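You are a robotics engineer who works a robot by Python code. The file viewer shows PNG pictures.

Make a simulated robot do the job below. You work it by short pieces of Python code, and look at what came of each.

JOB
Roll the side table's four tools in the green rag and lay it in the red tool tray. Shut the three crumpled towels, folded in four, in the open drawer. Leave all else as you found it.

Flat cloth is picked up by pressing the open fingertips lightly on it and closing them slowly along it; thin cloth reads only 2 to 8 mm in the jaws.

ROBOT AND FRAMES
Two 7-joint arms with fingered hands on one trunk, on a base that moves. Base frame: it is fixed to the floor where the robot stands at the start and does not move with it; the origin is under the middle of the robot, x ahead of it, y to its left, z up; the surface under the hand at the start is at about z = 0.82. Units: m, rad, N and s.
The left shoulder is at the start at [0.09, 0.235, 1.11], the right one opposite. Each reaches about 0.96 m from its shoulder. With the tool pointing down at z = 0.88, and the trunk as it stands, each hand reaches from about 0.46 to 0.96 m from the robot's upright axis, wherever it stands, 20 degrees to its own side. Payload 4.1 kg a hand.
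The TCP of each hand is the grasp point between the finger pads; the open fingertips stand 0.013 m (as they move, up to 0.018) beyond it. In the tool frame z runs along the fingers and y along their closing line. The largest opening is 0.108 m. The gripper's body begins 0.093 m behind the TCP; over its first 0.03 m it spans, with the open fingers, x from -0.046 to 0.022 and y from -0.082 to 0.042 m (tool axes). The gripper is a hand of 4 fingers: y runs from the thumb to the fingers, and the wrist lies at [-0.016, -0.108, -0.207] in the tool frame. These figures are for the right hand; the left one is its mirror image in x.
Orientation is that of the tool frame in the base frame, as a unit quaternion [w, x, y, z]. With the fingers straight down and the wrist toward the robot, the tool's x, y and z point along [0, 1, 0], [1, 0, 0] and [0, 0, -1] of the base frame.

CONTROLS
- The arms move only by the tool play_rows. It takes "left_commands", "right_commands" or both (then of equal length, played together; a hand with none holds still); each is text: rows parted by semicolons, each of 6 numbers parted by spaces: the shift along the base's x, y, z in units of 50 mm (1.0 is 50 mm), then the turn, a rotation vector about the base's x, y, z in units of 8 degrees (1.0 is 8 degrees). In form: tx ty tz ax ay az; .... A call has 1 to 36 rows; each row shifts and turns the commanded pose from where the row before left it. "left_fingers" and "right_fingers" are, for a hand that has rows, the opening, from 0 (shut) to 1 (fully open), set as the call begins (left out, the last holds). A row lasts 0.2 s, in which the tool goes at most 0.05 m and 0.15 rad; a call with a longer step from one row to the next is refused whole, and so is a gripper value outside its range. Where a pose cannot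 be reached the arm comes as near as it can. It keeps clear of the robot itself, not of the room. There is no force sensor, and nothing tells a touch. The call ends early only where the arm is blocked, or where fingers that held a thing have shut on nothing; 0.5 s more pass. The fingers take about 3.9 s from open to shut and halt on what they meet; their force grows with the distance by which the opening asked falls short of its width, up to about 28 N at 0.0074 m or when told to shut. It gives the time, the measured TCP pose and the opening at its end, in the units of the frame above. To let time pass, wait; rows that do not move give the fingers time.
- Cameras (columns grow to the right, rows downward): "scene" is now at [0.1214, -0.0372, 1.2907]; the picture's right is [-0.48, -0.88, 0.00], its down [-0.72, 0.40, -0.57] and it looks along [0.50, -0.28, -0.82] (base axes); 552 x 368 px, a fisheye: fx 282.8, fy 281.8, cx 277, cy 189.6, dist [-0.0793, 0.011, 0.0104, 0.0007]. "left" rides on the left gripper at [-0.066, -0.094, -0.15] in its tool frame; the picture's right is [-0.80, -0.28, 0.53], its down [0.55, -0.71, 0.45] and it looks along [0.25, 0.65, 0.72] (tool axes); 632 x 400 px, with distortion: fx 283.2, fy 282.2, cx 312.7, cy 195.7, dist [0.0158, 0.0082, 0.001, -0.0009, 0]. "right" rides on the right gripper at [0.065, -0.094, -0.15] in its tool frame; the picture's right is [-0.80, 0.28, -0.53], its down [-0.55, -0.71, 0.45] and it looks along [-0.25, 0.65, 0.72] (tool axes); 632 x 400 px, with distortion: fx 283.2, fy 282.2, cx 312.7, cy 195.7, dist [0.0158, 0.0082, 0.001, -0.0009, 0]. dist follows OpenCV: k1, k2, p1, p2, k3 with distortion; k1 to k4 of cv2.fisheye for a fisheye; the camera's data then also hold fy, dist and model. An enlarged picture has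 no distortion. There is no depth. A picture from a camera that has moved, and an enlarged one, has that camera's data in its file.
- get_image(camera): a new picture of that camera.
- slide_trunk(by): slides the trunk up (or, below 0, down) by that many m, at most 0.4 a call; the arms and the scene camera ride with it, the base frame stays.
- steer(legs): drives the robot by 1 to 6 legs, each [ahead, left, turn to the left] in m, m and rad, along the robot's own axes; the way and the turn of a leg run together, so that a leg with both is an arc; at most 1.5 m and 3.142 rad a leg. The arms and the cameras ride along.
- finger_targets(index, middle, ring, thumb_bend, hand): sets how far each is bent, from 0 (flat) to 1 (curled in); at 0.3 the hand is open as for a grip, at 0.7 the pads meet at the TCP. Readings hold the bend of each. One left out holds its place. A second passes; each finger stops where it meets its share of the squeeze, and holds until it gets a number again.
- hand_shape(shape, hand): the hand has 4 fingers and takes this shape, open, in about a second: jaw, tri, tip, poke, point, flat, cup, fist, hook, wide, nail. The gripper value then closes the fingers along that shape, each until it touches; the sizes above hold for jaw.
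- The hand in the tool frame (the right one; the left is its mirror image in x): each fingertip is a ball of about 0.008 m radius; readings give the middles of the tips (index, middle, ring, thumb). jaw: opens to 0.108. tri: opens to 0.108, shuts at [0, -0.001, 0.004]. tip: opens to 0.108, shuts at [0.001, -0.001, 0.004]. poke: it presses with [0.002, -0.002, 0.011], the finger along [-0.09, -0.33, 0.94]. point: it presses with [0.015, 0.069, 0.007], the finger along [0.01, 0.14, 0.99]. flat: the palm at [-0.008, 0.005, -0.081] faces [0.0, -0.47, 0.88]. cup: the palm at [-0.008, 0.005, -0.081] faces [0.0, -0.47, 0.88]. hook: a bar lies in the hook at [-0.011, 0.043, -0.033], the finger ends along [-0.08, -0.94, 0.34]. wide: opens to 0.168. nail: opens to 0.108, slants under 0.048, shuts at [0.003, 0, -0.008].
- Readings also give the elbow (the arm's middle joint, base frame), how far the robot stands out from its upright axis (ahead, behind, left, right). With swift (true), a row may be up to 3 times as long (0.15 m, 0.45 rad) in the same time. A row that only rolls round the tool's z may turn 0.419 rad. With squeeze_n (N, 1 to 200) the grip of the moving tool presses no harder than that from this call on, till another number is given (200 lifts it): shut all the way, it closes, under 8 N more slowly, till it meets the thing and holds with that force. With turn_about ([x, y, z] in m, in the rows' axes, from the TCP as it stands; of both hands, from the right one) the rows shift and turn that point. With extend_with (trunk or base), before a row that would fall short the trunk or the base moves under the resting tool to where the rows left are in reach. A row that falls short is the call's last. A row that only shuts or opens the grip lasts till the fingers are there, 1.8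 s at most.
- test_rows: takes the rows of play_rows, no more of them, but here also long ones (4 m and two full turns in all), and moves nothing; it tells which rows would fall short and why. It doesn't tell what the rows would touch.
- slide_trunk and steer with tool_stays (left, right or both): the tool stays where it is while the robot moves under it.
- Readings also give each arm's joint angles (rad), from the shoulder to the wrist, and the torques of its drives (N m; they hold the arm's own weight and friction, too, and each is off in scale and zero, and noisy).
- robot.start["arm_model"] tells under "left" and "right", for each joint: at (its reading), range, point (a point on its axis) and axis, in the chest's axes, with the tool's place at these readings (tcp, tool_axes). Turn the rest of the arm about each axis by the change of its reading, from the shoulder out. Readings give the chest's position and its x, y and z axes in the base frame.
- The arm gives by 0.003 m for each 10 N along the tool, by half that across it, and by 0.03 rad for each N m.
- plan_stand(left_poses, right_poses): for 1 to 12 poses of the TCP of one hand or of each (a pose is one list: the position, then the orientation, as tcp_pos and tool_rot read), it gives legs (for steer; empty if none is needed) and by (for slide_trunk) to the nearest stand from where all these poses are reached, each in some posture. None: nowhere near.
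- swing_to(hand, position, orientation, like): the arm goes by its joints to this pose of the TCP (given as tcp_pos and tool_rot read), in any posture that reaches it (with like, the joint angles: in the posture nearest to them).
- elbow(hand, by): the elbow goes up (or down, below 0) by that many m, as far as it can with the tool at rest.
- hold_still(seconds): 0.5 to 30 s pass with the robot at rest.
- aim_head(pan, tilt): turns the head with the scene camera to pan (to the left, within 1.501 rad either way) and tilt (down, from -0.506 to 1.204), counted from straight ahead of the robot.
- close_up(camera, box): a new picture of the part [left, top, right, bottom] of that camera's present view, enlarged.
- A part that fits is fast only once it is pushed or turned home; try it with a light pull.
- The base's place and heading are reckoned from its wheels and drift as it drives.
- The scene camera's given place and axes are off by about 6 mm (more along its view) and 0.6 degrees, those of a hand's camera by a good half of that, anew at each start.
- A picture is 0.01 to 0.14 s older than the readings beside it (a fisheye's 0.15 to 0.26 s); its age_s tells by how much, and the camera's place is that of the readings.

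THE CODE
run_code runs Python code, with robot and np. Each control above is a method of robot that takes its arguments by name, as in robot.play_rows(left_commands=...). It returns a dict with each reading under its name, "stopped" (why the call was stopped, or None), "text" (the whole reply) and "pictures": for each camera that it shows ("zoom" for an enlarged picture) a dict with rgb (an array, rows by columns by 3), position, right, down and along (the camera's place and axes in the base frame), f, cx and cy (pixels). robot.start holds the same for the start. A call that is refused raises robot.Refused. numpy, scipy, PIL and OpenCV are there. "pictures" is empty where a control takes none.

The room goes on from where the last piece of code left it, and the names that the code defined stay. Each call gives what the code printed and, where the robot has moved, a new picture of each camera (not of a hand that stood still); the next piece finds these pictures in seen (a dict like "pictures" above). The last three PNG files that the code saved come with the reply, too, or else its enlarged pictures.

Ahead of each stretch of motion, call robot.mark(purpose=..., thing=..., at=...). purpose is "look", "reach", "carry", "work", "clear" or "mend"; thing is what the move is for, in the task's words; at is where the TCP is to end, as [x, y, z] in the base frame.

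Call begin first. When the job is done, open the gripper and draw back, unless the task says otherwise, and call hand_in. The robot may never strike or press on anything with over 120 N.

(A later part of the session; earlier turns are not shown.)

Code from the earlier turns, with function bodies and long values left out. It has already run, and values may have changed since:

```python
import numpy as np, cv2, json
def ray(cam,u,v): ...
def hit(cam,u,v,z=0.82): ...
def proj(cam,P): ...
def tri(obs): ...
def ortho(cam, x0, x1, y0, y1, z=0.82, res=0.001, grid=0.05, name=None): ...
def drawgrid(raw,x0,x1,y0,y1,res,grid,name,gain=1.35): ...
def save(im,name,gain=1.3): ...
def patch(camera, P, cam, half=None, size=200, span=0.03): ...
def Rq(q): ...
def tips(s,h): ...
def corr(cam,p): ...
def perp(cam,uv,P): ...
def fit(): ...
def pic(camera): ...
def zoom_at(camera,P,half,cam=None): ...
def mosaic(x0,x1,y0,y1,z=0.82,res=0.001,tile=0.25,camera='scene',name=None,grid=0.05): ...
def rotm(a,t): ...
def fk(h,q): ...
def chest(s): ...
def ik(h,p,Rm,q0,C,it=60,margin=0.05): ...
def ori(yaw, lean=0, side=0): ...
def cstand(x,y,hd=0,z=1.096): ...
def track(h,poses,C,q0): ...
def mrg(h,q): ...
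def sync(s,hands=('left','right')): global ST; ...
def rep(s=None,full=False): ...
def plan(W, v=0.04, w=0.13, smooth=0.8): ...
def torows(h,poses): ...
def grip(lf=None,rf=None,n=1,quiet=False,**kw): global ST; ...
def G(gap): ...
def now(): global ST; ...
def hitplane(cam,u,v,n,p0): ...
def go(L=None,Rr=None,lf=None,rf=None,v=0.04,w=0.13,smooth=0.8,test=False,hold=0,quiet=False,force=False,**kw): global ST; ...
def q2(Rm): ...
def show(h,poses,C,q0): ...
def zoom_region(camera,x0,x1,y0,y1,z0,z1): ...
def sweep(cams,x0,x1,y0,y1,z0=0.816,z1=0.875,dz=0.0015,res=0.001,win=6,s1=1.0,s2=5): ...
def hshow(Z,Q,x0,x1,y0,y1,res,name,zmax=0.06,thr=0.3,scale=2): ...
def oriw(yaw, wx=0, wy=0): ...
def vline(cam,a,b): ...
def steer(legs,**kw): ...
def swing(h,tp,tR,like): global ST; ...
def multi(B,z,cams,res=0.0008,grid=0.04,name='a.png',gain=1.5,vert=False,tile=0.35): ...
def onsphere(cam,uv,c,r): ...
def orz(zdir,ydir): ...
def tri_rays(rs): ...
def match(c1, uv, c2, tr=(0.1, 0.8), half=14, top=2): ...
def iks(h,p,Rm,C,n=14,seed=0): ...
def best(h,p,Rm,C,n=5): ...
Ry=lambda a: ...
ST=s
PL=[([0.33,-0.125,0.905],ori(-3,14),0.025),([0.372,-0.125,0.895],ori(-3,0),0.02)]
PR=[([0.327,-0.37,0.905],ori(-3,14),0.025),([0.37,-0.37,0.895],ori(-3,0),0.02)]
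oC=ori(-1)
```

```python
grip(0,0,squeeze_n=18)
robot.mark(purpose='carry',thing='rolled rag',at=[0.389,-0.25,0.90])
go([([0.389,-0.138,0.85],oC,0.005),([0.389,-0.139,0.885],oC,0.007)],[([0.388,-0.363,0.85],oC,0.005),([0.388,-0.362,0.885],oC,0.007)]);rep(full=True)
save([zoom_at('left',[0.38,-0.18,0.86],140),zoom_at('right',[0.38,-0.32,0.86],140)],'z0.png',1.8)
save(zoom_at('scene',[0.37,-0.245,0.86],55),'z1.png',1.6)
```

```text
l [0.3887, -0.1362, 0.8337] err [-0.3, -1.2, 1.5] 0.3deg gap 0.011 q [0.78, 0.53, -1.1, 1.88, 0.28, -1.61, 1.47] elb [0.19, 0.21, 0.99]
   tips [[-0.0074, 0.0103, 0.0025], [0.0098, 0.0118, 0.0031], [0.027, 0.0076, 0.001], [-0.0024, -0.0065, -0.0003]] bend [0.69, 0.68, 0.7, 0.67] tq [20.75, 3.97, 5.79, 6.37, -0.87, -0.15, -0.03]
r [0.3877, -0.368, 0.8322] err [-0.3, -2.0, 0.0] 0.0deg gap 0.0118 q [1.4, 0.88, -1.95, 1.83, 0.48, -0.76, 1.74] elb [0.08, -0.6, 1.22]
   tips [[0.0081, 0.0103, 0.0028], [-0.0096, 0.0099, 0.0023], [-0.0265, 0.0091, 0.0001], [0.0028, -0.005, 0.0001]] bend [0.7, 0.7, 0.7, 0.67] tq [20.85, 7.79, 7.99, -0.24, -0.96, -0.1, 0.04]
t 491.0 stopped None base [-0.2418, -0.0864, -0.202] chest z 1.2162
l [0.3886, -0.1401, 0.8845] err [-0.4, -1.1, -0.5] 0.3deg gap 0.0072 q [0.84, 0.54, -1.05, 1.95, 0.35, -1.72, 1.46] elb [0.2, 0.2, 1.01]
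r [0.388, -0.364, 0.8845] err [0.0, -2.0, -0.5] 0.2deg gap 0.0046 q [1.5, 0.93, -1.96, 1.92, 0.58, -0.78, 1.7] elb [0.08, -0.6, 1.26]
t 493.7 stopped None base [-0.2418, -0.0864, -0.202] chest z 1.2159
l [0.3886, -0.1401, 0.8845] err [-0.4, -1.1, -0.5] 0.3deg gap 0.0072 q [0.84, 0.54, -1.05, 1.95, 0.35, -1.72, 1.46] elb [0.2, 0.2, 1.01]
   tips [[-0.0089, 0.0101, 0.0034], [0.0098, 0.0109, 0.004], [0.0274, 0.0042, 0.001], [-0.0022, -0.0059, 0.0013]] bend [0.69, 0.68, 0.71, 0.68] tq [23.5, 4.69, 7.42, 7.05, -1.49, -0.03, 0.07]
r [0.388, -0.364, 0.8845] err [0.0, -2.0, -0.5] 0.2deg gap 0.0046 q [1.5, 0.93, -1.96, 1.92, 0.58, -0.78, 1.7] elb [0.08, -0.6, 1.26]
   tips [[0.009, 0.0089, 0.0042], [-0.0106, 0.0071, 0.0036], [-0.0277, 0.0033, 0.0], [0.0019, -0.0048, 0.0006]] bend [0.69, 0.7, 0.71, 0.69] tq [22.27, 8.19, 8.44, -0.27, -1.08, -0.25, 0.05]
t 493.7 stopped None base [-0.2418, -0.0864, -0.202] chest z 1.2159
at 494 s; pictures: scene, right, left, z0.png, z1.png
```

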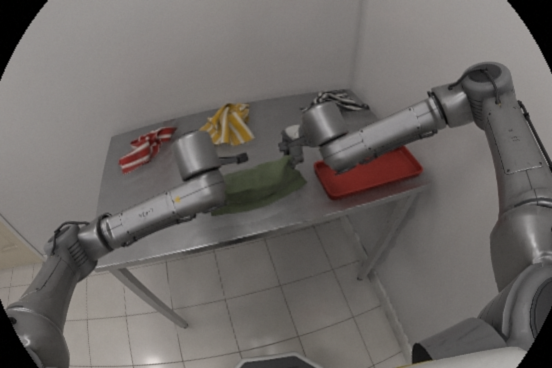

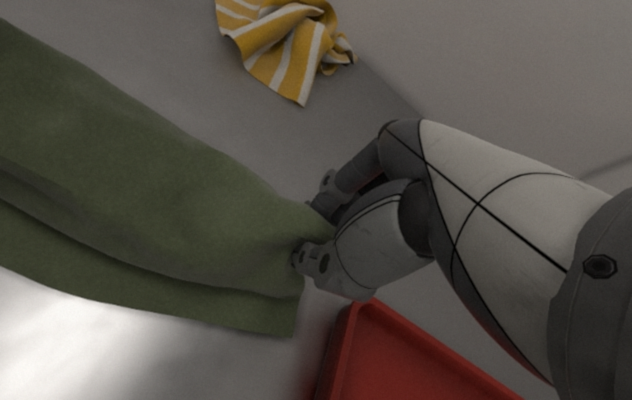

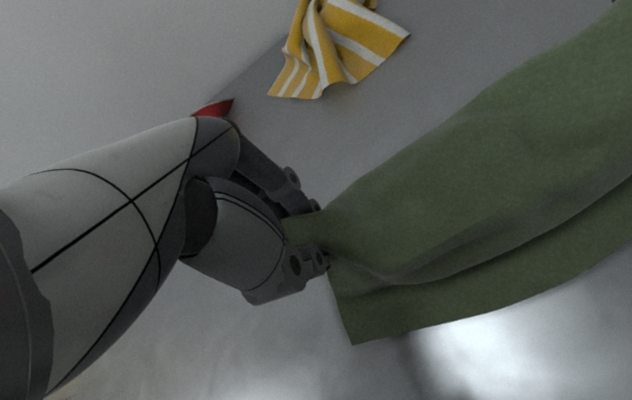

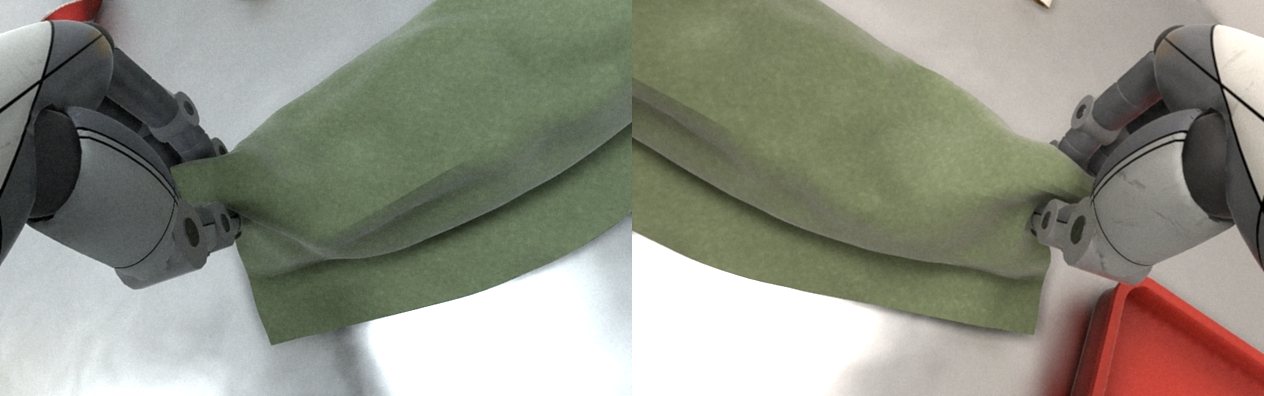

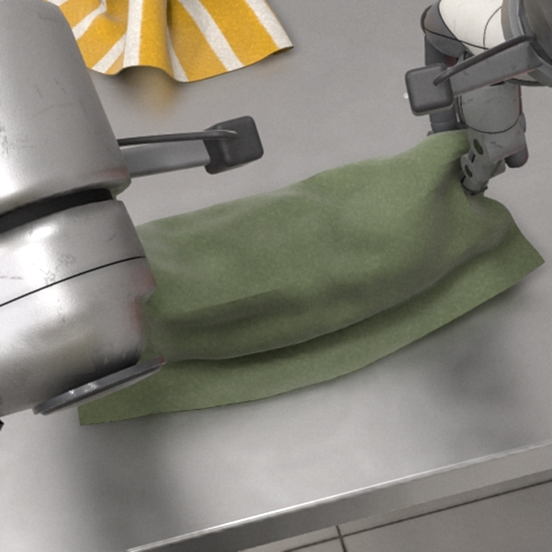

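```python
C=chest(ST)
for oL in (ori(-15),ori(-25),oriw(-20,-12),oriw(-25,-15,-8)):
    PL=[([0.42,-0.30,0.94],ori(-10)),([0.46,-0.489,0.94],oL),([0.42,-0.489,0.91],oL),([0.35,-0.489,0.90],oL),([0.33,-0.489,0.85],oL)]
    show('left',PL,C,ST['left_joint angles']);print()
oR=ori(-3.5)
PR=[([0.41,-0.524,0.94],oR),([0.447,-0.713,0.94],oR),([0.407,-0.713,0.91],oR),([0.337,-0.713,0.90],oR),([0.317,-0.713,0.85],oR)]
show('right',PR,C,ST['right_joint angles'])
```

```text
l [ 0.42 -0.3   0.94] err 0.000 [ 1.14  0.27 -1.1   1.55  0.51 -1.59  1.36] elb [0.24 0.06 1.08]
l [ 0.46 -0.49  0.94] err 0.011 [ 1.68 -0.25 -1.81  0.48  1.39 -0.92  1.23] elb [ 0.15 -0.16  1.2 ]
l [ 0.42 -0.49  0.91] err 0.000 [ 1.66 -0.22 -1.84  0.66  1.3  -0.95  1.41] elb [ 0.16 -0.15  1.19]
l [ 0.35 -0.49  0.9 ] err 0.000 [ 1.71 -0.12 -1.84  1.05  1.15 -1.04  1.74] elb [ 0.19 -0.13  1.22]
l [ 0.33 -0.49  0.85] err 0.000 [ 1.63 -0.17 -1.89  1.03  1.07 -1.03  1.81] elb [ 0.18 -0.13  1.19]

l [ 0.42 -0.3   0.94] err 0.000 [ 1.14  0.27 -1.1   1.55  0.51 -1.59  1.36] elb [0.24 0.06 1.08]
l [ 0.46 -0.49  0.94] err 0.005 [ 1.65 -0.31 -1.79  0.3   1.53 -0.85  0.9 ] elb [ 0.14 -0.17  1.18]
l [ 0.42 -0.49  0.91] err 0.000 [ 1.35 -0.28 -0.97  0.6   0.49 -1.11  0.96] elb [ 0.15 -0.14  1.12]
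l [ 0.35 -0.49  0.9 ] err 0.000 [ 1.2  -0.23 -1.04  0.97  0.37 -1.33  1.11] elb [ 0.15 -0.11  1.07]
l [ 0.33 -0.49  0.85] err 0.000 [ 1.13 -0.24 -1.12  0.96  0.33 -1.27  1.18] elb [ 0.14 -0.1   1.05]

l [ 0.42 -0.3   0.94] err 0.000 [ 1.14  0.27 -1.1   1.55  0.51 -1.59  1.36] elb [0.24 0.06 1.08]
l [ 0.46 -0.49  0.94] err 0.000 [ 1.38 -0.13 -1.13  0.72  0.64 -0.97  1.19] elb [ 0.19 -0.1   1.13]
l [ 0.42 -0.49  0.91] err 0.000 [ 1.28 -0.1  -1.17  0.91  0.53 -1.05  1.31] elb [ 0.19 -0.08  1.1 ]
l [ 0.35 -0.49  0.9 ] err 0.000 [ 1.2  -0.07 -1.22  1.17  0.42 -1.21  1.46] elb [ 0.19 -0.06  1.07]
l [ 0.33 -0.49  0.85] err 0.000 [ 1.13 -0.09 -1.29  1.15  0.35 -1.16  1.52] elb [ 0.17 -0.06  1.04]

l [ 0.42 -0.3   0.94] err 0.000 [ 1.14  0.27 -1.1   1.55  0.51 -1.59  1.36] elb [0.24 0.06 1.08]
l [ 0.46 -0.49  0.94] err 0.000 [ 1.29 -0.05 -1.19  0.91  0.43 -0.9   1.27] elb [ 0.2  -0.07  1.1 ]
l [ 0.42 -0.49  0.91] err 0.000 [ 1.21 -0.04 -1.22  1.03  0.33 -0.97  1.37] elb [ 0.2  -0.05  1.08]
l [ 0.35 -0.49  0.9 ] err 0.000 [ 1.14 -0.03 -1.26  1.25  0.22 -1.13  1.47] elb [ 0.19 -0.04  1.05]
l [ 0.33 -0.49  0.85] err 0.000 [ 1.06 -0.06 -1.33  1.21  0.14 -1.09  1.53] elb [ 0.17 -0.04  1.02]

r [ 0.41 -0.52  0.94] err 0.000 [ 1.58  1.15 -2.01  1.77  0.89 -0.54  1.32] elb [ 0.02 -0.64  1.31]
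r [ 0.45 -0.71  0.94] err 0.000 [ 1.53  1.08 -1.98  1.16  1.95 -0.43  0.14] elb [ 0.04 -0.63  1.29]
r [ 0.41 -0.71  0.91] err 0.000 [ 1.55  1.15 -2.13  1.34  1.8  -0.27  0.33] elb [ 0.01 -0.65  1.3 ]
r [ 0.34 -0.71  0.9 ] err 0.000 [ 1.57  1.32 -2.25  1.59  1.17 -0.16  0.89] elb [-0.05 -0.68  1.31]
r [ 0.32 -0.71  0.85] err 0.000 [ 1.31  1.35 -2.03  1.58  0.91 -0.18  1.02] elb [-0.07 -0.69  1.26]
at 494 s; pictures: none, as the robot has not moved
```

```python
robot.mark(purpose='carry',thing='rolled rag',at=[0.45,-0.60,0.94])
oL=oriw(-18,-10);oR=ori(-3.5)
PL=[([0.40,-0.16,0.93],ori(-3),0.012),([0.44,-0.32,0.945],oriw(-10,-4),0.022),([0.458,-0.489,0.942],oL,0.02)]
PR=[([0.398,-0.384,0.93],ori(-1),0.012),([0.433,-0.544,0.945],ori(-2),0.022),([0.445,-0.7125,0.942],oR,0.02)]
go(PL,PR);rep(full=True)
zl=zoom_at('left',[0.44,-0.55,0.9],140);zr=zoom_at('right',[0.44,-0.65,0.9],140);zs=zoom_at('scene',[0.42,-0.6,0.89],50)
save([zl,zr],'z0.png',1.8)
save(zs,'z1.png',1.6)
```

```text
l [0.4574, -0.4889, 0.9419] err [-0.6, 0.1, -0.1] 0.1deg gap 0.0072 q [1.44, -0.09, -1.28, 0.78, 0.76, -1.0, 1.3] elb [0.2, -0.1, 1.15]
r [0.4455, -0.7139, 0.9417] err [0.5, -1.4, -0.3] 0.1deg gap 0.0046 q [1.51, 1.12, -1.93, 1.22, 1.83, -0.45, 0.23] elb [0.02, -0.64, 1.29]
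t 500.1 stopped None base [-0.2418, -0.0864, -0.202] chest z 1.2159
l [0.4574, -0.4889, 0.9419] err [-0.6, 0.1, -0.1] 0.1deg gap 0.0072 q [1.44, -0.09, -1.28, 0.78, 0.76, -1.0, 1.3] elb [0.2, -0.1, 1.15]
   tips [[-0.0089, 0.0101, 0.0034], [0.0098, 0.0109, 0.004], [0.0274, 0.0042, 0.001], [-0.0022, -0.0059, 0.0013]] bend [0.69, 0.68, 0.71, 0.68] tq [28.0, 4.57, 4.83, 3.2, -1.22, 0.45, -0.04]
r [0.4455, -0.7139, 0.9417] err [0.5, -1.4, -0.3] 0.1deg gap 0.0046 q [1.51, 1.12, -1.93, 1.22, 1.83, -0.45, 0.23] elb [0.02, -0.64, 1.29]
   tips [[0.009, 0.0089, 0.0042], [-0.0106, 0.0071, 0.0036], [-0.0277, 0.0033, 0.0], [0.0019, -0.0048, 0.0006]] bend [0.69, 0.7, 0.71, 0.69] tq [23.19, 9.65, 7.34, -4.41, -0.97, 0.86, 0.0]
t 500.1 stopped None base [-0.2418, -0.0864, -0.202] chest z 1.2159
at 500 s; pictures: scene, right, left, z0.png, z1.png
```

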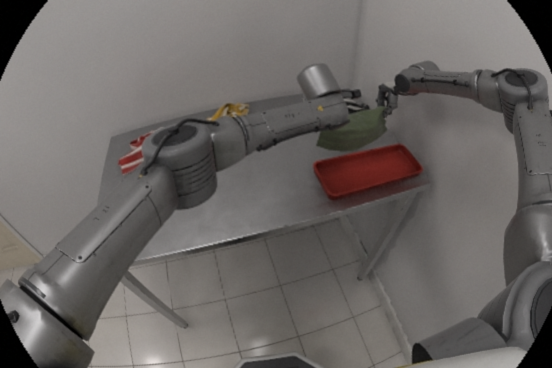

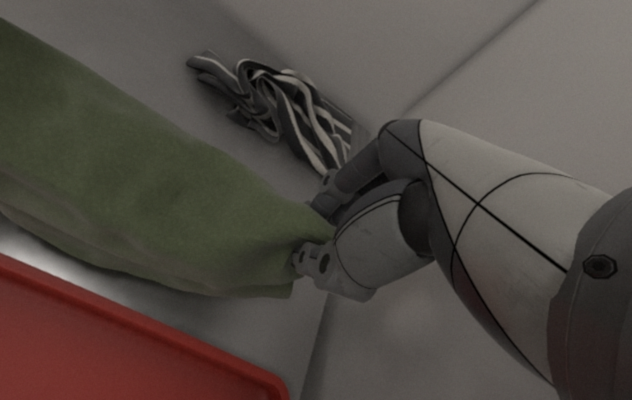

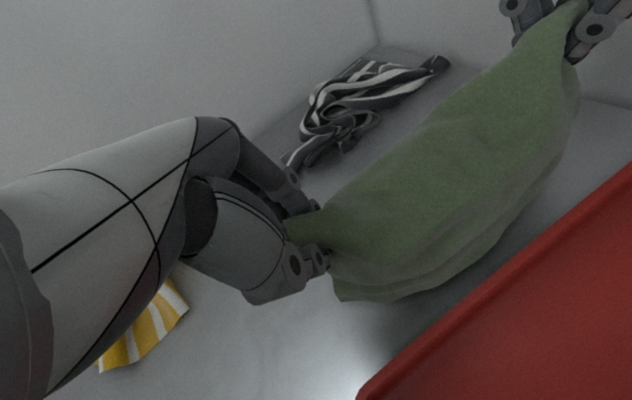

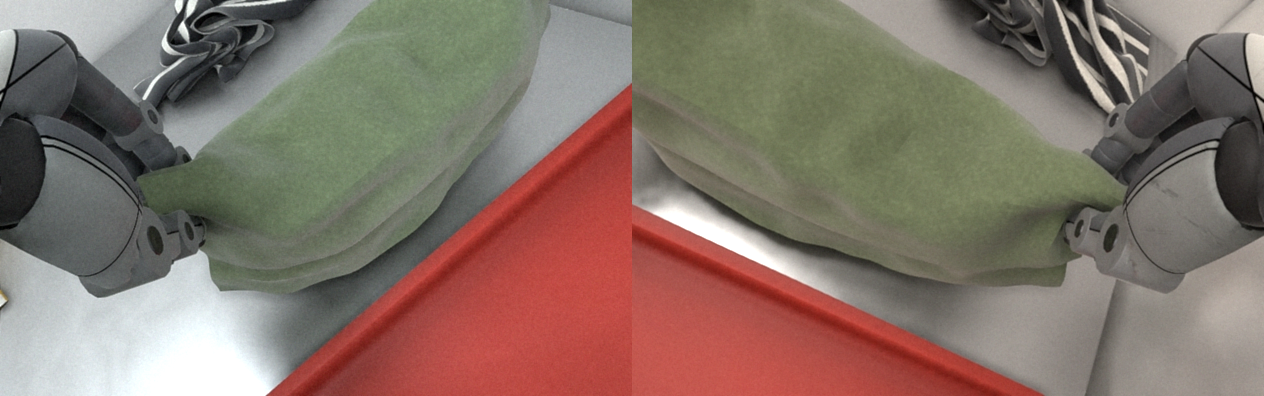

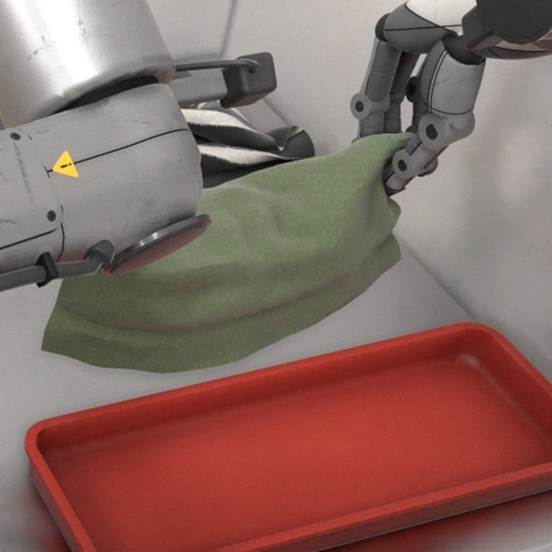

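```python
print(tri([(zs,42,349),(zl,220,290)]),tri([(zs,401,257),(zr,430,285)]))
def curve_match(c1,uv,c2,poly):
    poly=np.array(poly,float);pts=np.concatenate([np.linspace(poly[i],poly[i+1],30) for i in range(len(poly)-1)])
    r=[(tri([(c1,*uv),(c2,*p)]),p) for p in pts];b=min(r,key=lambda a:a[0][1][0]);return np.round(b[0][0],3),b[0][1],np.round(b[1])
eL=[(220,290),(285,293),(350,272),(400,240),(440,205),(470,163),(500,130),(528,85),(548,22)]
for uv in [(100,365),(165,373),(230,364),(300,333),(350,305)]:
    print(uv,curve_match(zs,uv,zl,eL))
for uv in [(250,230),(300,200),(250,280),(230,320),(300,260)]:
    print(uv,match(zs,uv,zl,tr=(0.6,1.0)),match(zs,uv,zr,tr=(0.6,1.0)))
multi((0.22,0.45,-0.82,-0.38),0.853,['scene'],res=0.0006,grid=0.02,name='b.png')
```

```text
(array([ 0.45983521, -0.47729947,  0.85805583]), [0.0004, 0.0004]) (array([ 0.43751516, -0.73774456,  0.87853222]), [0.0007, 0.0007])
(100, 365) (array([ 0.432, -0.506,  0.858]), [0.0002, 0.0002], array([285., 293.]))
(165, 373) (array([ 0.417, -0.547,  0.85 ]), [0.0001, 0.0001], array([359., 266.]))
(230, 364) (array([ 0.413, -0.595,  0.846]), [0.0, 0.0], array([425., 218.]))
(300, 333) (array([ 0.416, -0.65 ,  0.854]), [0.0001, 0.0001], array([486., 146.]))
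(350, 305) (array([ 0.421, -0.691,  0.862]), [0.0001, 0.0001], array([526.,  88.]))
(250, 230) (array([ 0.4359, -0.6016,  0.9366]), 0.58) (array([ 0.4309, -0.5972,  0.941 ]), 0.47)
(300, 200) (array([ 0.3361, -0.5421,  1.0363]), 0.24) (array([ 0.3908, -0.5926,  0.9893]), 0.46)
(250, 280) (array([ 0.3301, -0.5193,  0.9963]), 0.53) (array([ 0.4189, -0.5977,  0.9109]), 0.49)
(230, 320) (array([ 0.396 , -0.5706,  0.904 ]), 0.54) (array([ 0.4032, -0.5768,  0.8967]), 0.63)
(300, 260) (array([ 0.42  , -0.6342,  0.9158]), 0.27) (array([ 0.3937, -0.6092,  0.9408]), 0.26)
at 500 s; pictures: b.png
```

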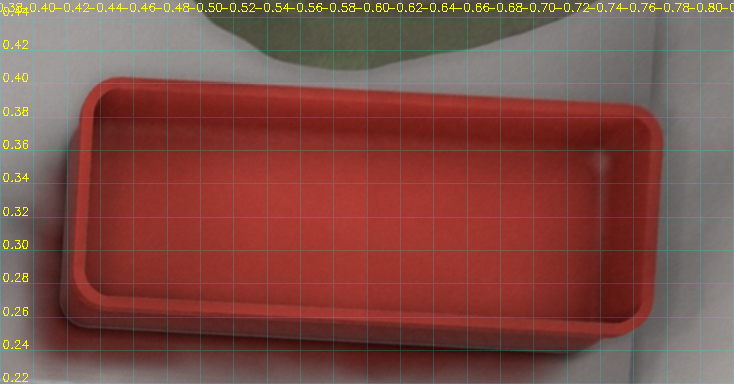

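```python
robot.mark(purpose='carry',thing='rolled rag',at=[0.33,-0.60,0.85])
W=[(0.436,0.918),(0.408,0.904),(0.358,0.900)]
PL=[([x+0.006,-0.489,z],oL,0.01) for x,z in W]
PR=[([x-0.006,-0.7125,z],oR,0.01) for x,z in W]
go(PL,PR)
zl=zoom_at('left',[0.36,-0.55,0.87],140);zr=zoom_at('right',[0.36,-0.65,0.87],140);zs=zoom_at('scene',[0.35,-0.6,0.86],50)
save([zl,zr],'z0.png',1.8)
save(zs,'z1.png',1.6)
```

```text
l [0.3628, -0.4894, 0.9005] err [-1.2, -0.4, 0.5] 0.1deg gap 0.0072 q [1.48, 0.01, -1.58, 1.19, 0.74, -1.07, 1.74] elb [0.22, -0.07, 1.16]
r [0.3525, -0.7138, 0.8998] err [0.5, -1.3, -0.2] 0.1deg gap 0.0046 q [1.47, 1.33, -2.05, 1.57, 1.27, -0.27, 0.73] elb [-0.05, -0.68, 1.29]
t 504.4 stopped None base [-0.2418, -0.0864, -0.202] chest z 1.2166
at 505 s; pictures: scene, right, left, z0.png, z1.png
```

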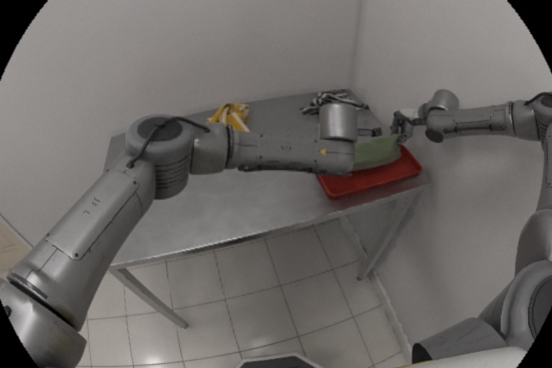

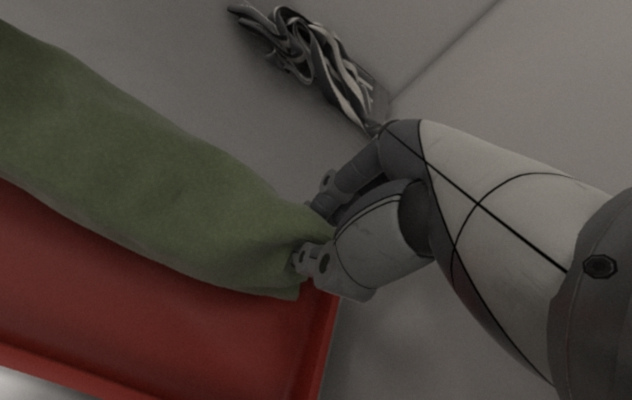

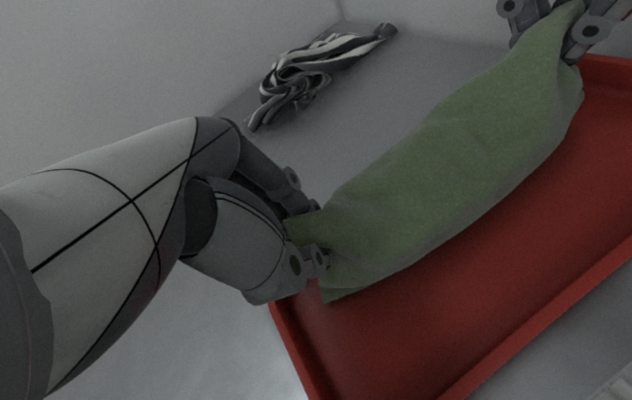

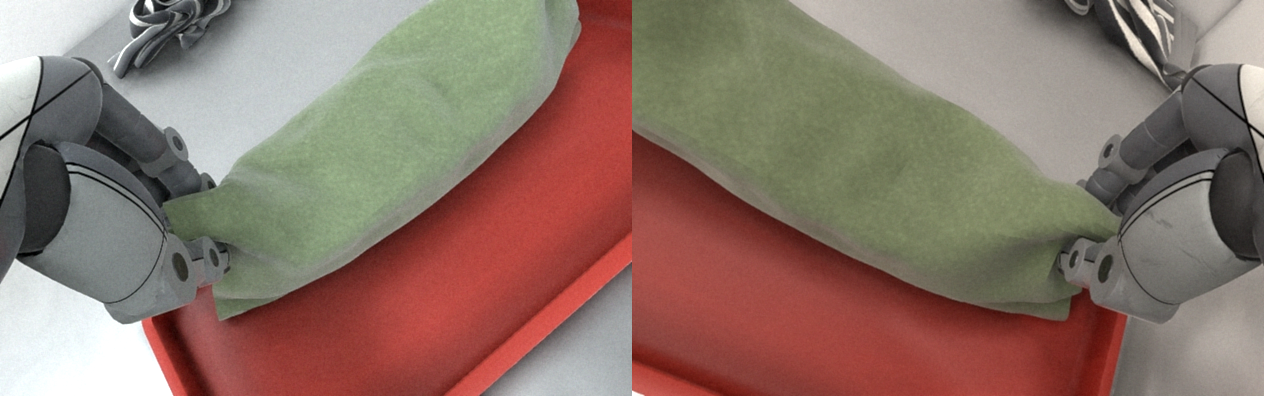

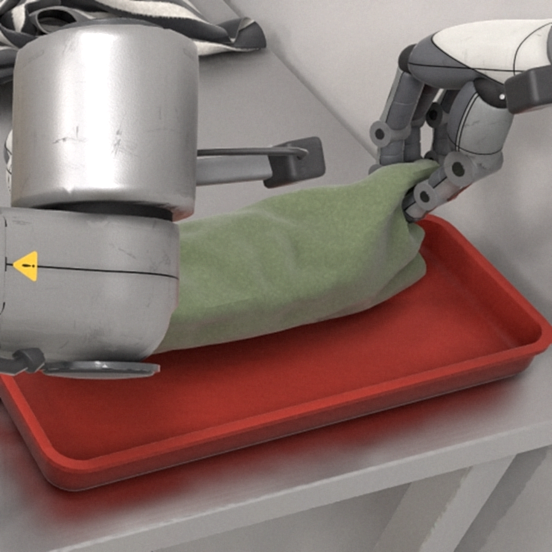

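```python
W=[(0.343,0.884),(0.329,0.866),(0.323,0.850)]
PL=[([x+0.006,-0.489,z],oL,0.007) for x,z in W]
PR=[([x-0.006,-0.7125,z],oR,0.007) for x,z in W]
go(PL,PR);rep(full=True)
zl=zoom_at('left',[0.33,-0.55,0.85],140);zr=zoom_at('right',[0.33,-0.65,0.85],140);zs=zoom_at('scene',[0.33,-0.6,0.85],50)
save([zl,zr],'z0.png',1.8)
save(zs,'z1.png',1.6)
```

```text
l [0.3287, -0.4897, 0.8506] err [-0.3, -0.7, 0.6] 0.1deg gap 0.0072 q [1.45, -0.02, -1.7, 1.22, 0.69, -1.04, 1.89] elb [0.21, -0.07, 1.14]
r [0.3165, -0.7137, 0.8494] err [-0.5, -1.2, -0.6] 0.1deg gap 0.0046 q [1.24, 1.38, -1.9, 1.61, 0.95, -0.24, 0.94] elb [-0.08, -0.7, 1.25]
t 510.6 stopped None base [-0.2418, -0.0864, -0.202] chest z 1.216
l [0.3287, -0.4897, 0.8506] err [-0.3, -0.7, 0.6] 0.1deg gap 0.0072 q [1.45, -0.02, -1.7, 1.22, 0.69, -1.04, 1.89] elb [0.21, -0.07, 1.14]
   tips [[-0.0089, 0.0101, 0.0034], [0.0098, 0.0109, 0.004], [0.0274, 0.0042, 0.001], [-0.0022, -0.0059, 0.0013]] bend [0.69, 0.68, 0.71, 0.68] tq [25.06, 3.76, 6.89, 1.86, -1.12, -0.06, -0.02]
r [0.3165, -0.7137, 0.8494] err [-0.5, -1.2, -0.6] 0.1deg gap 0.0046 q [1.24, 1.38, -1.9, 1.61, 0.95, -0.24, 0.94] elb [-0.08, -0.7, 1.25]
   tips [[0.009, 0.0089, 0.0042], [-0.0106, 0.0071, 0.0036], [-0.0277, 0.0033, 0.0], [0.0019, -0.0048, 0.0006]] bend [0.69, 0.7, 0.71, 0.69] tq [17.41, 10.96, 7.88, -2.0, -0.57, 0.51, 0.09]
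t 510.6 stopped None base [-0.2418, -0.0864, -0.202] chest z 1.216
at 511 s; pictures: scene, right, left, z0.png, z1.png
```

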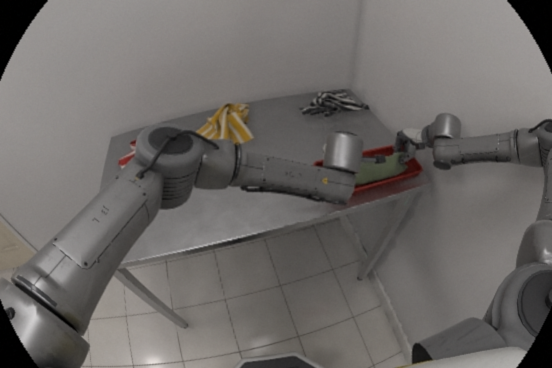

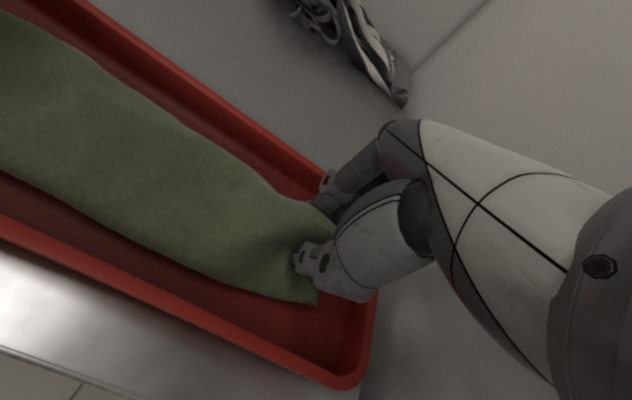

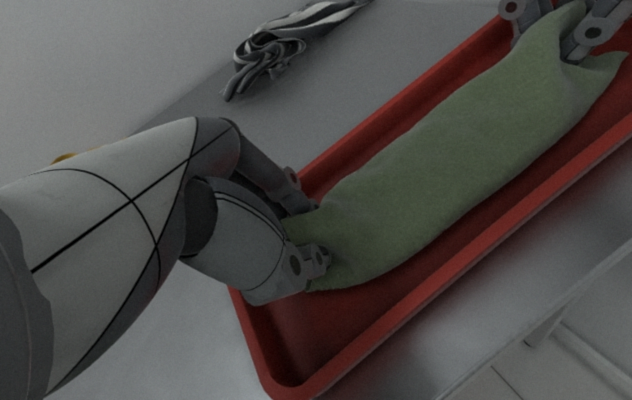

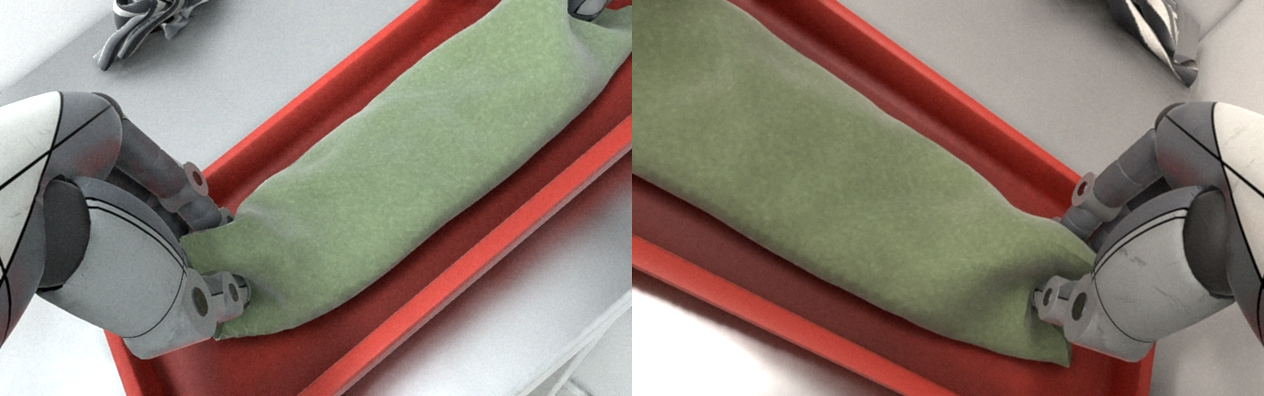

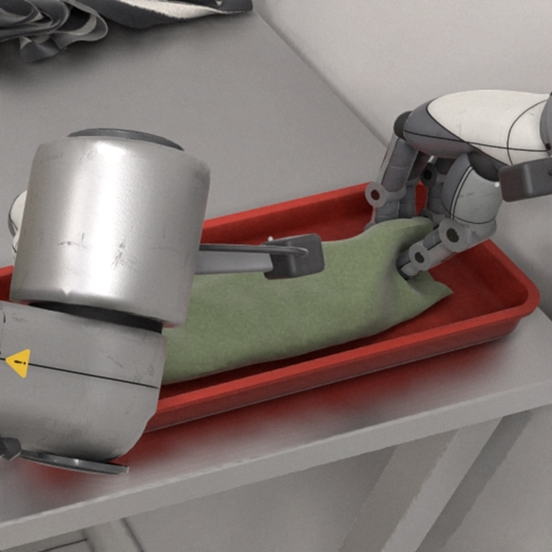

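```python
go([([0.329,-0.489,0.845],oL,0.004)],[([0.317,-0.7125,0.845],oR,0.004)],quiet=True)
robot.mark(purpose='clear',thing='rolled rag',at=[0.33,-0.60,0.93])
grip(G(0.038),G(0.038),n=1,quiet=True);rep(full=True)
go([([0.329,-0.486,0.875],oL,0.01),([0.335,-0.47,0.925],oL,0.02)],[([0.317,-0.714,0.875],oR,0.01),([0.325,-0.712,0.925],oR,0.02)])
zl=zoom_at('left',[0.33,-0.55,0.84],130);zr=zoom_at('right',[0.33,-0.65,0.84],130);zs=zoom_at('scene',[0.33,-0.6,0.85],50)
save([zl,zr],'z0.png',1.8)
save(zs,'z1.png',1.6)
```

```text
l [0.3286, -0.4892, 0.8455] err [-0.4, -0.2, 0.5] 0.1deg gap 0.0403 q [1.44, -0.03, -1.7, 1.21, 0.68, -1.03, 1.89] elb [0.21, -0.07, 1.14]
   tips [[-0.0084, 0.0268, 0.0043], [0.0096, 0.027, 0.0041], [0.0269, 0.0266, 0.0006], [0.0022, -0.0279, 0.0028]] bend [0.56, 0.56, 0.56, 0.55] tq [24.83, 4.05, 6.71, 1.56, -1.16, -0.04, 0.01]
r [0.317, -0.7133, 0.8446] err [0.0, -0.8, -0.4] 0.1deg gap 0.038 q [1.23, 1.37, -1.89, 1.6, 0.94, -0.24, 0.95] elb [-0.08, -0.7, 1.25]
   tips [[0.0083, 0.0264, 0.0038], [-0.01, 0.0266, 0.0048], [-0.0274, 0.0271, 0.0004], [-0.0018, -0.0262, 0.0027]] bend [0.56, 0.56, 0.56, 0.56] tq [17.62, 11.35, 7.76, -1.83, -0.66, 0.54, 0.07]
t 513.1 stopped None base [-0.2418, -0.0864, -0.202] chest z 1.216
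l [0.3338, -0.4704, 0.9253] err [-1.2, -0.4, 0.3] 0.1deg gap 0.0403 q [1.54, 0.1, -1.61, 1.41, 0.76, -1.14, 1.86] elb [0.24, -0.05, 1.19]
r [0.3247, -0.7137, 0.9244] err [-0.3, -1.7, -0.6] 0.1deg gap 0.0376 q [1.51, 1.43, -2.06, 1.68, 1.24, -0.3, 0.74] elb [-0.08, -0.69, 1.31]
t 515.2 stopped None base [-0.2418, -0.0864, -0.202] chest z 1.2161
at 515 s; pictures: scene, right, left, z0.png, z1.png
```

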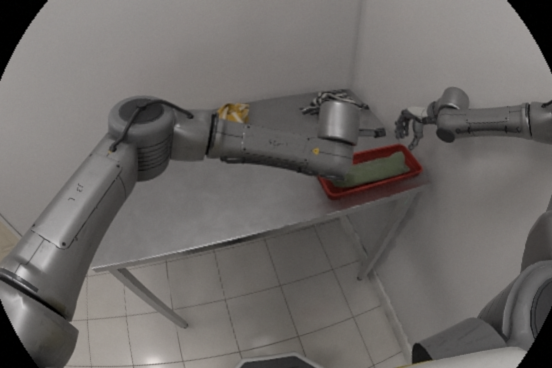

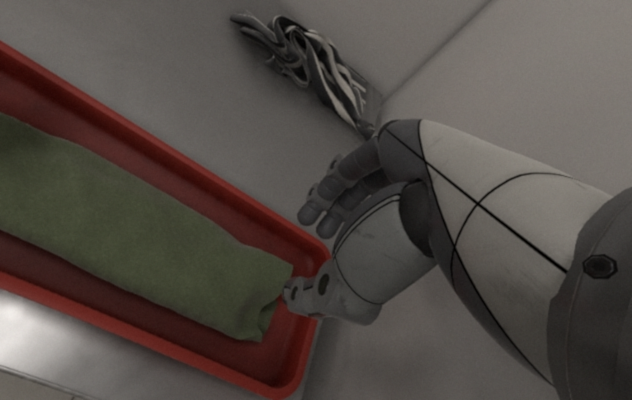

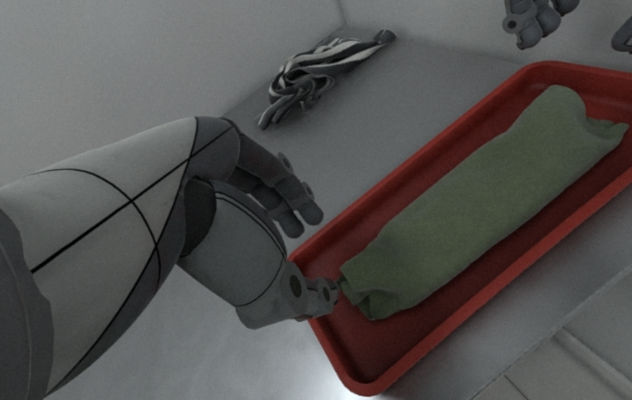

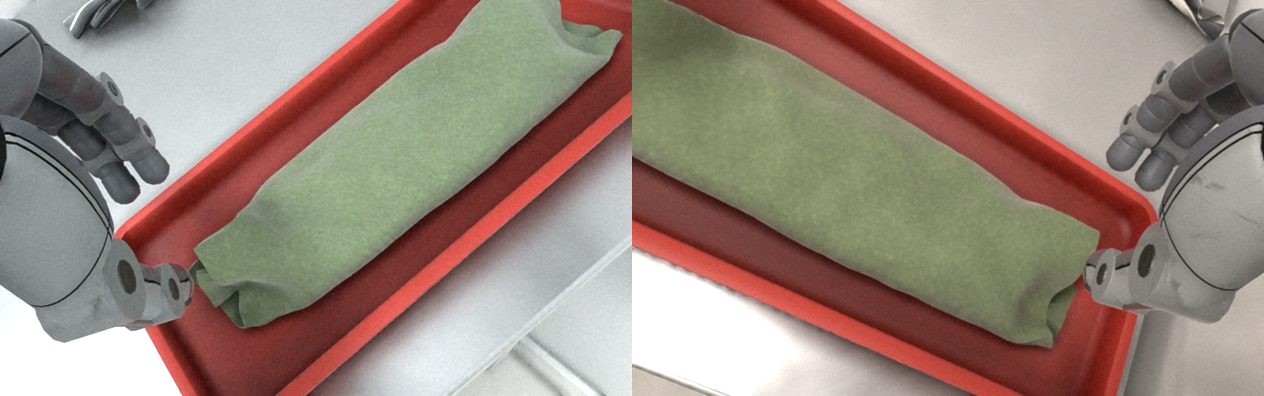

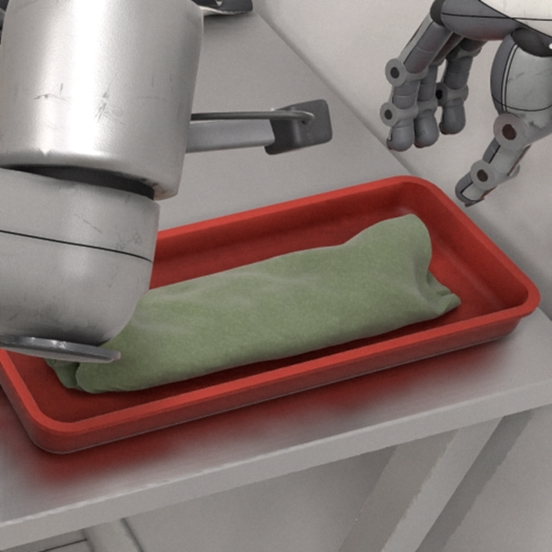

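```python
P=[0.72,-0.68,0.835]
kl=zoom_at('left',P,85);kr=zoom_at('right',P,95);ks=zoom_at('scene',P,40)
save([kl,kr],'z0.png',2.0)
save(ks,'z1.png',1.8)
multi((0.58,0.88,-0.87,-0.49),0.83,['scene','left','right'],res=0.0008,grid=0.04,name='a.png',gain=1.9)
```

```text
at 515 s; pictures: z0.png, z1.png, a.png
```

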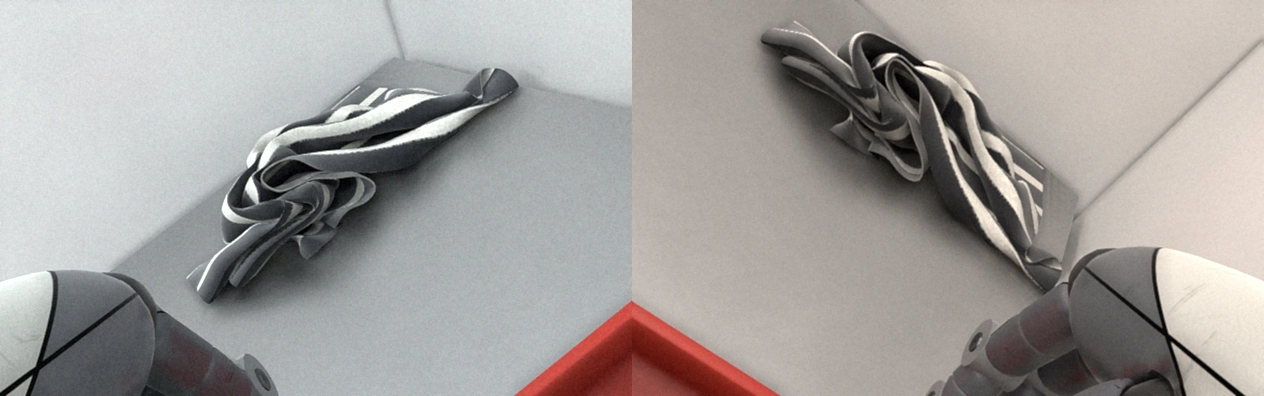

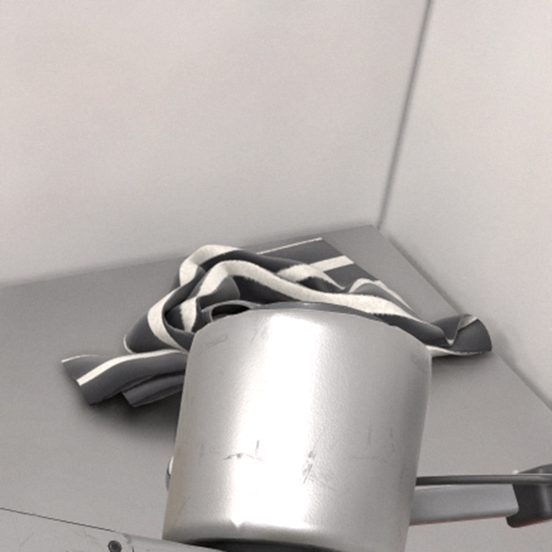

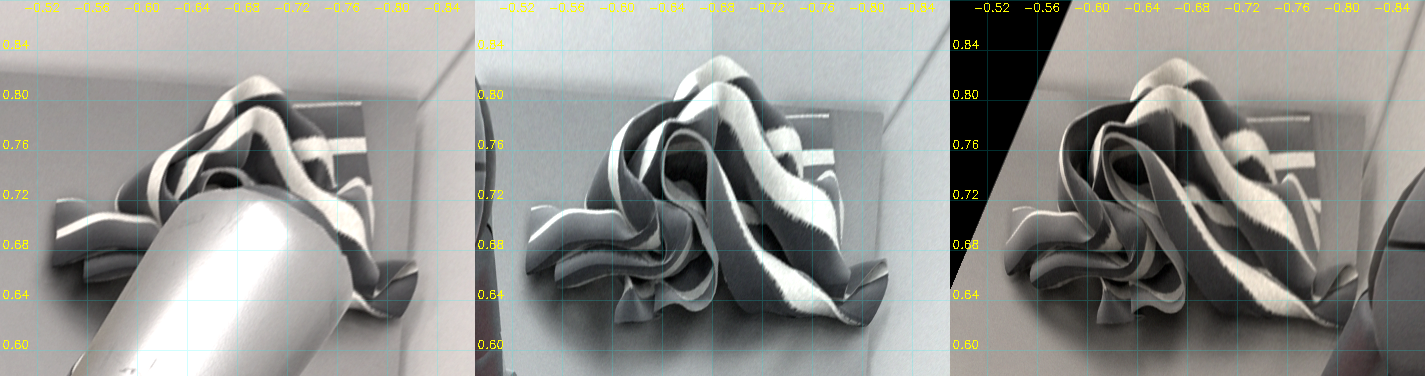

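```python
robot.mark(purpose='reach',thing='yellow towel',at=[0.58,-0.22,0.95])
PL=[([0.42,-0.32,0.96],ori(-22),0.04),([0.60,-0.12,0.96],ori(-30),0.04)]
PR=[([0.40,-0.58,0.96],ori(0),0.04),([0.56,-0.35,0.96],ori(0),0.04)]
go(PL,PR,lf=G(0.03),rf=G(0.03))
P=[0.72,-0.24,0.835]
kl=zoom_at('left',P,140);kr=zoom_at('right',P,140);ks=zoom_at('scene',P,40)
save([kl,kr],'z0.png',1.7)
multi((0.56,0.88,-0.40,-0.08),0.825,['scene','left','right'],res=0.0007,grid=0.04,name='a.png',gain=1.6)
save([zoom_at('left',[0.72,0.06,0.835],120),zoom_at('scene',[0.72,0.06,0.835],40)],'z1.png',1.7)
```

```text
l [0.6004, -0.1188, 0.9606] err [0.4, 1.2, 0.6] 0.3deg gap 0.0281 q [1.52, 0.75, -1.67, 1.34, 1.25, -0.69, 0.84] elb [0.27, 0.19, 1.25]
r [0.5606, -0.3511, 0.9596] err [0.6, -1.1, -0.4] 0.2deg gap 0.0285 q [1.64, 0.63, -1.87, 1.29, 1.25, -0.65, 1.1] elb [0.15, -0.49, 1.28]
t 519.2 stopped None base [-0.2418, -0.0864, -0.202] chest z 1.2155
at 519 s; pictures: scene, right, left, z0.png, a.png, z1.png
```

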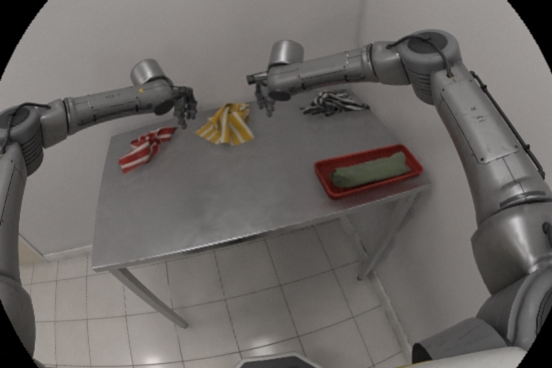

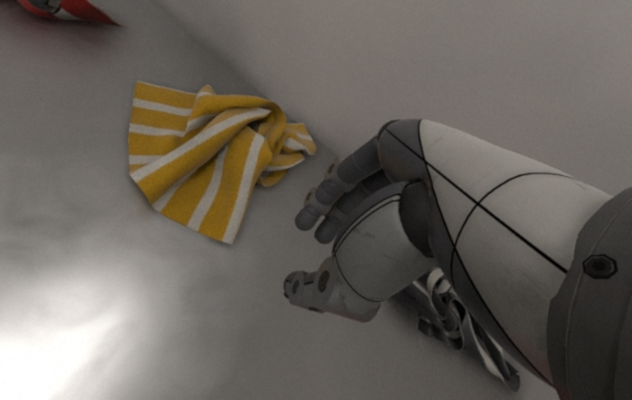

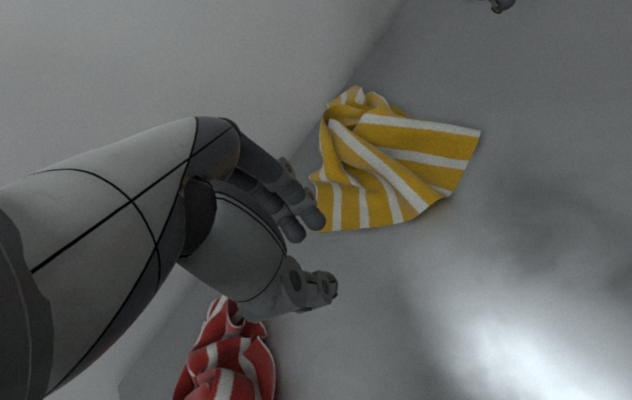

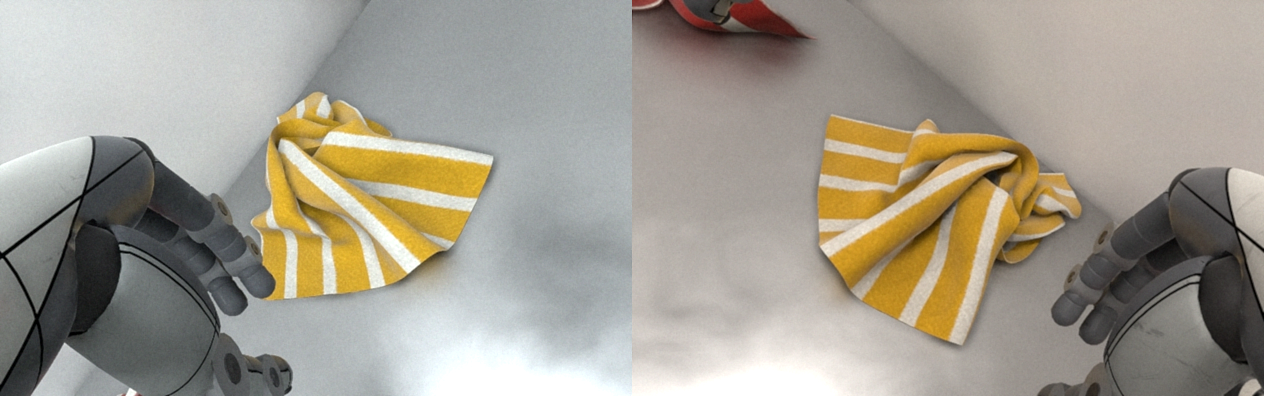

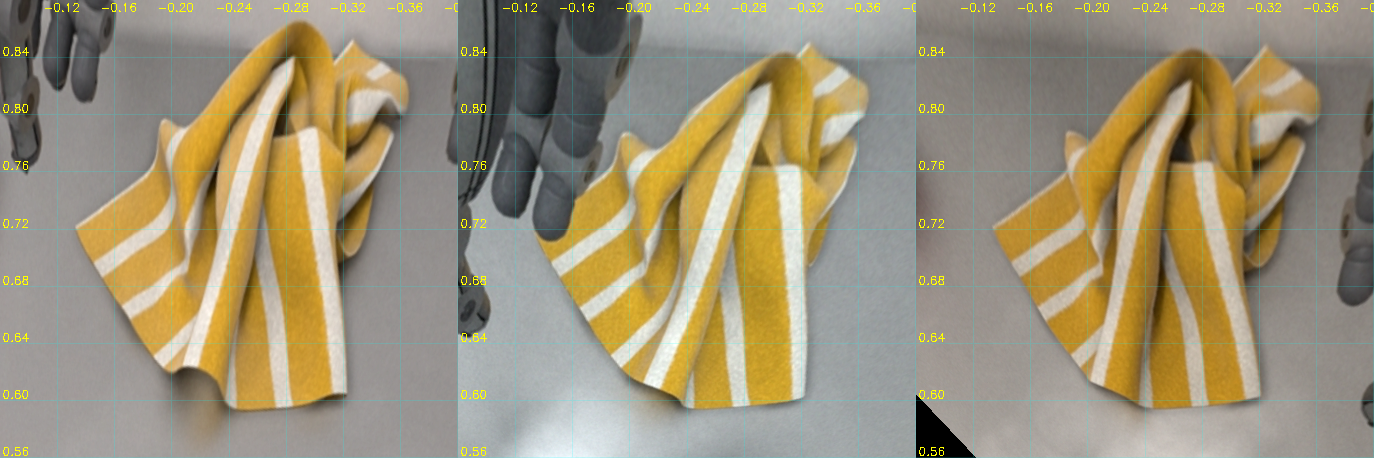

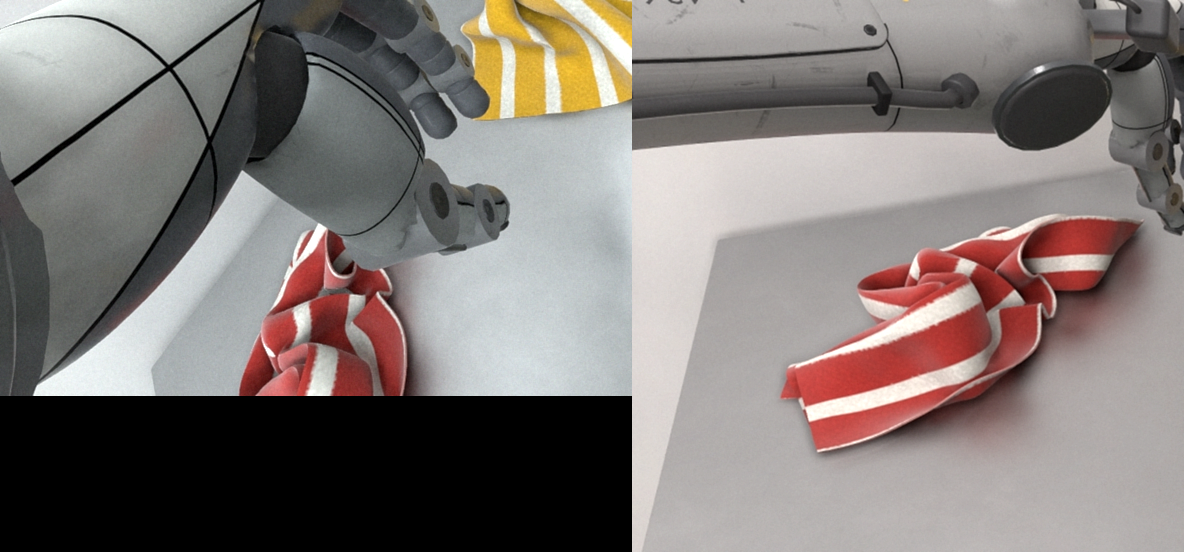

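```python
C1=cstand(-0.140,-0.087,-0.2,1.216)
for p,Rm in [([0.722,-0.165,0.832],ori(-55)),([0.63,0.15,0.832],ori(-20)),([0.34,-0.10,0.832],ori(-20))]: print(best('left',p,Rm,C1))
for p,Rm in [([0.63,-0.305,0.832],ori(0)),([0.79,-0.77,0.832],ori(-20)),([0.79,-0.77,0.832],ori(-40,20)),([0.34,-0.33,0.832],ori(0)),([0.78,-0.06,0.84],ori(40))]: print(best('right',p,Rm,C1))
robot.mark(purpose='reach',thing='yellow towel',at=[0.70,-0.13,0.96])
steer([[0.10,0.02,0]])
s=robot.aim_head(pan=0.0,tilt=0.85);ST=s
multi((0.56,0.88,-0.40,-0.08),0.823,['scene','left','right'],res=0.0007,grid=0.02,name='a.png',gain=1.6)
```

```text
(0.41, 0.04)
(0.9, 0.37)
(0.19, 0.28)
(0.93, -0.49)
(-1, None)
(-1, None)
(0.25, -0.61)
(-1, None)
l [0.7001, -0.1193, 0.9591] err [0.0, 0.0, 0.0] 0.0deg gap 0.0281 q [1.52, 0.75, -1.67, 1.34, 1.25, -0.69, 0.83] elb [0.37, 0.19, 1.25]
r [0.6602, -0.3518, 0.9583] err [0.0, 0.0, 0.0] 0.0deg gap 0.0285 q [1.64, 0.64, -1.87, 1.29, 1.25, -0.65, 1.1] elb [0.24, -0.49, 1.28]
t 521.0 stopped None base [-0.1406, -0.0857, -0.202] chest z 1.2154
at 522 s; pictures: scene, right, left, a.png
```

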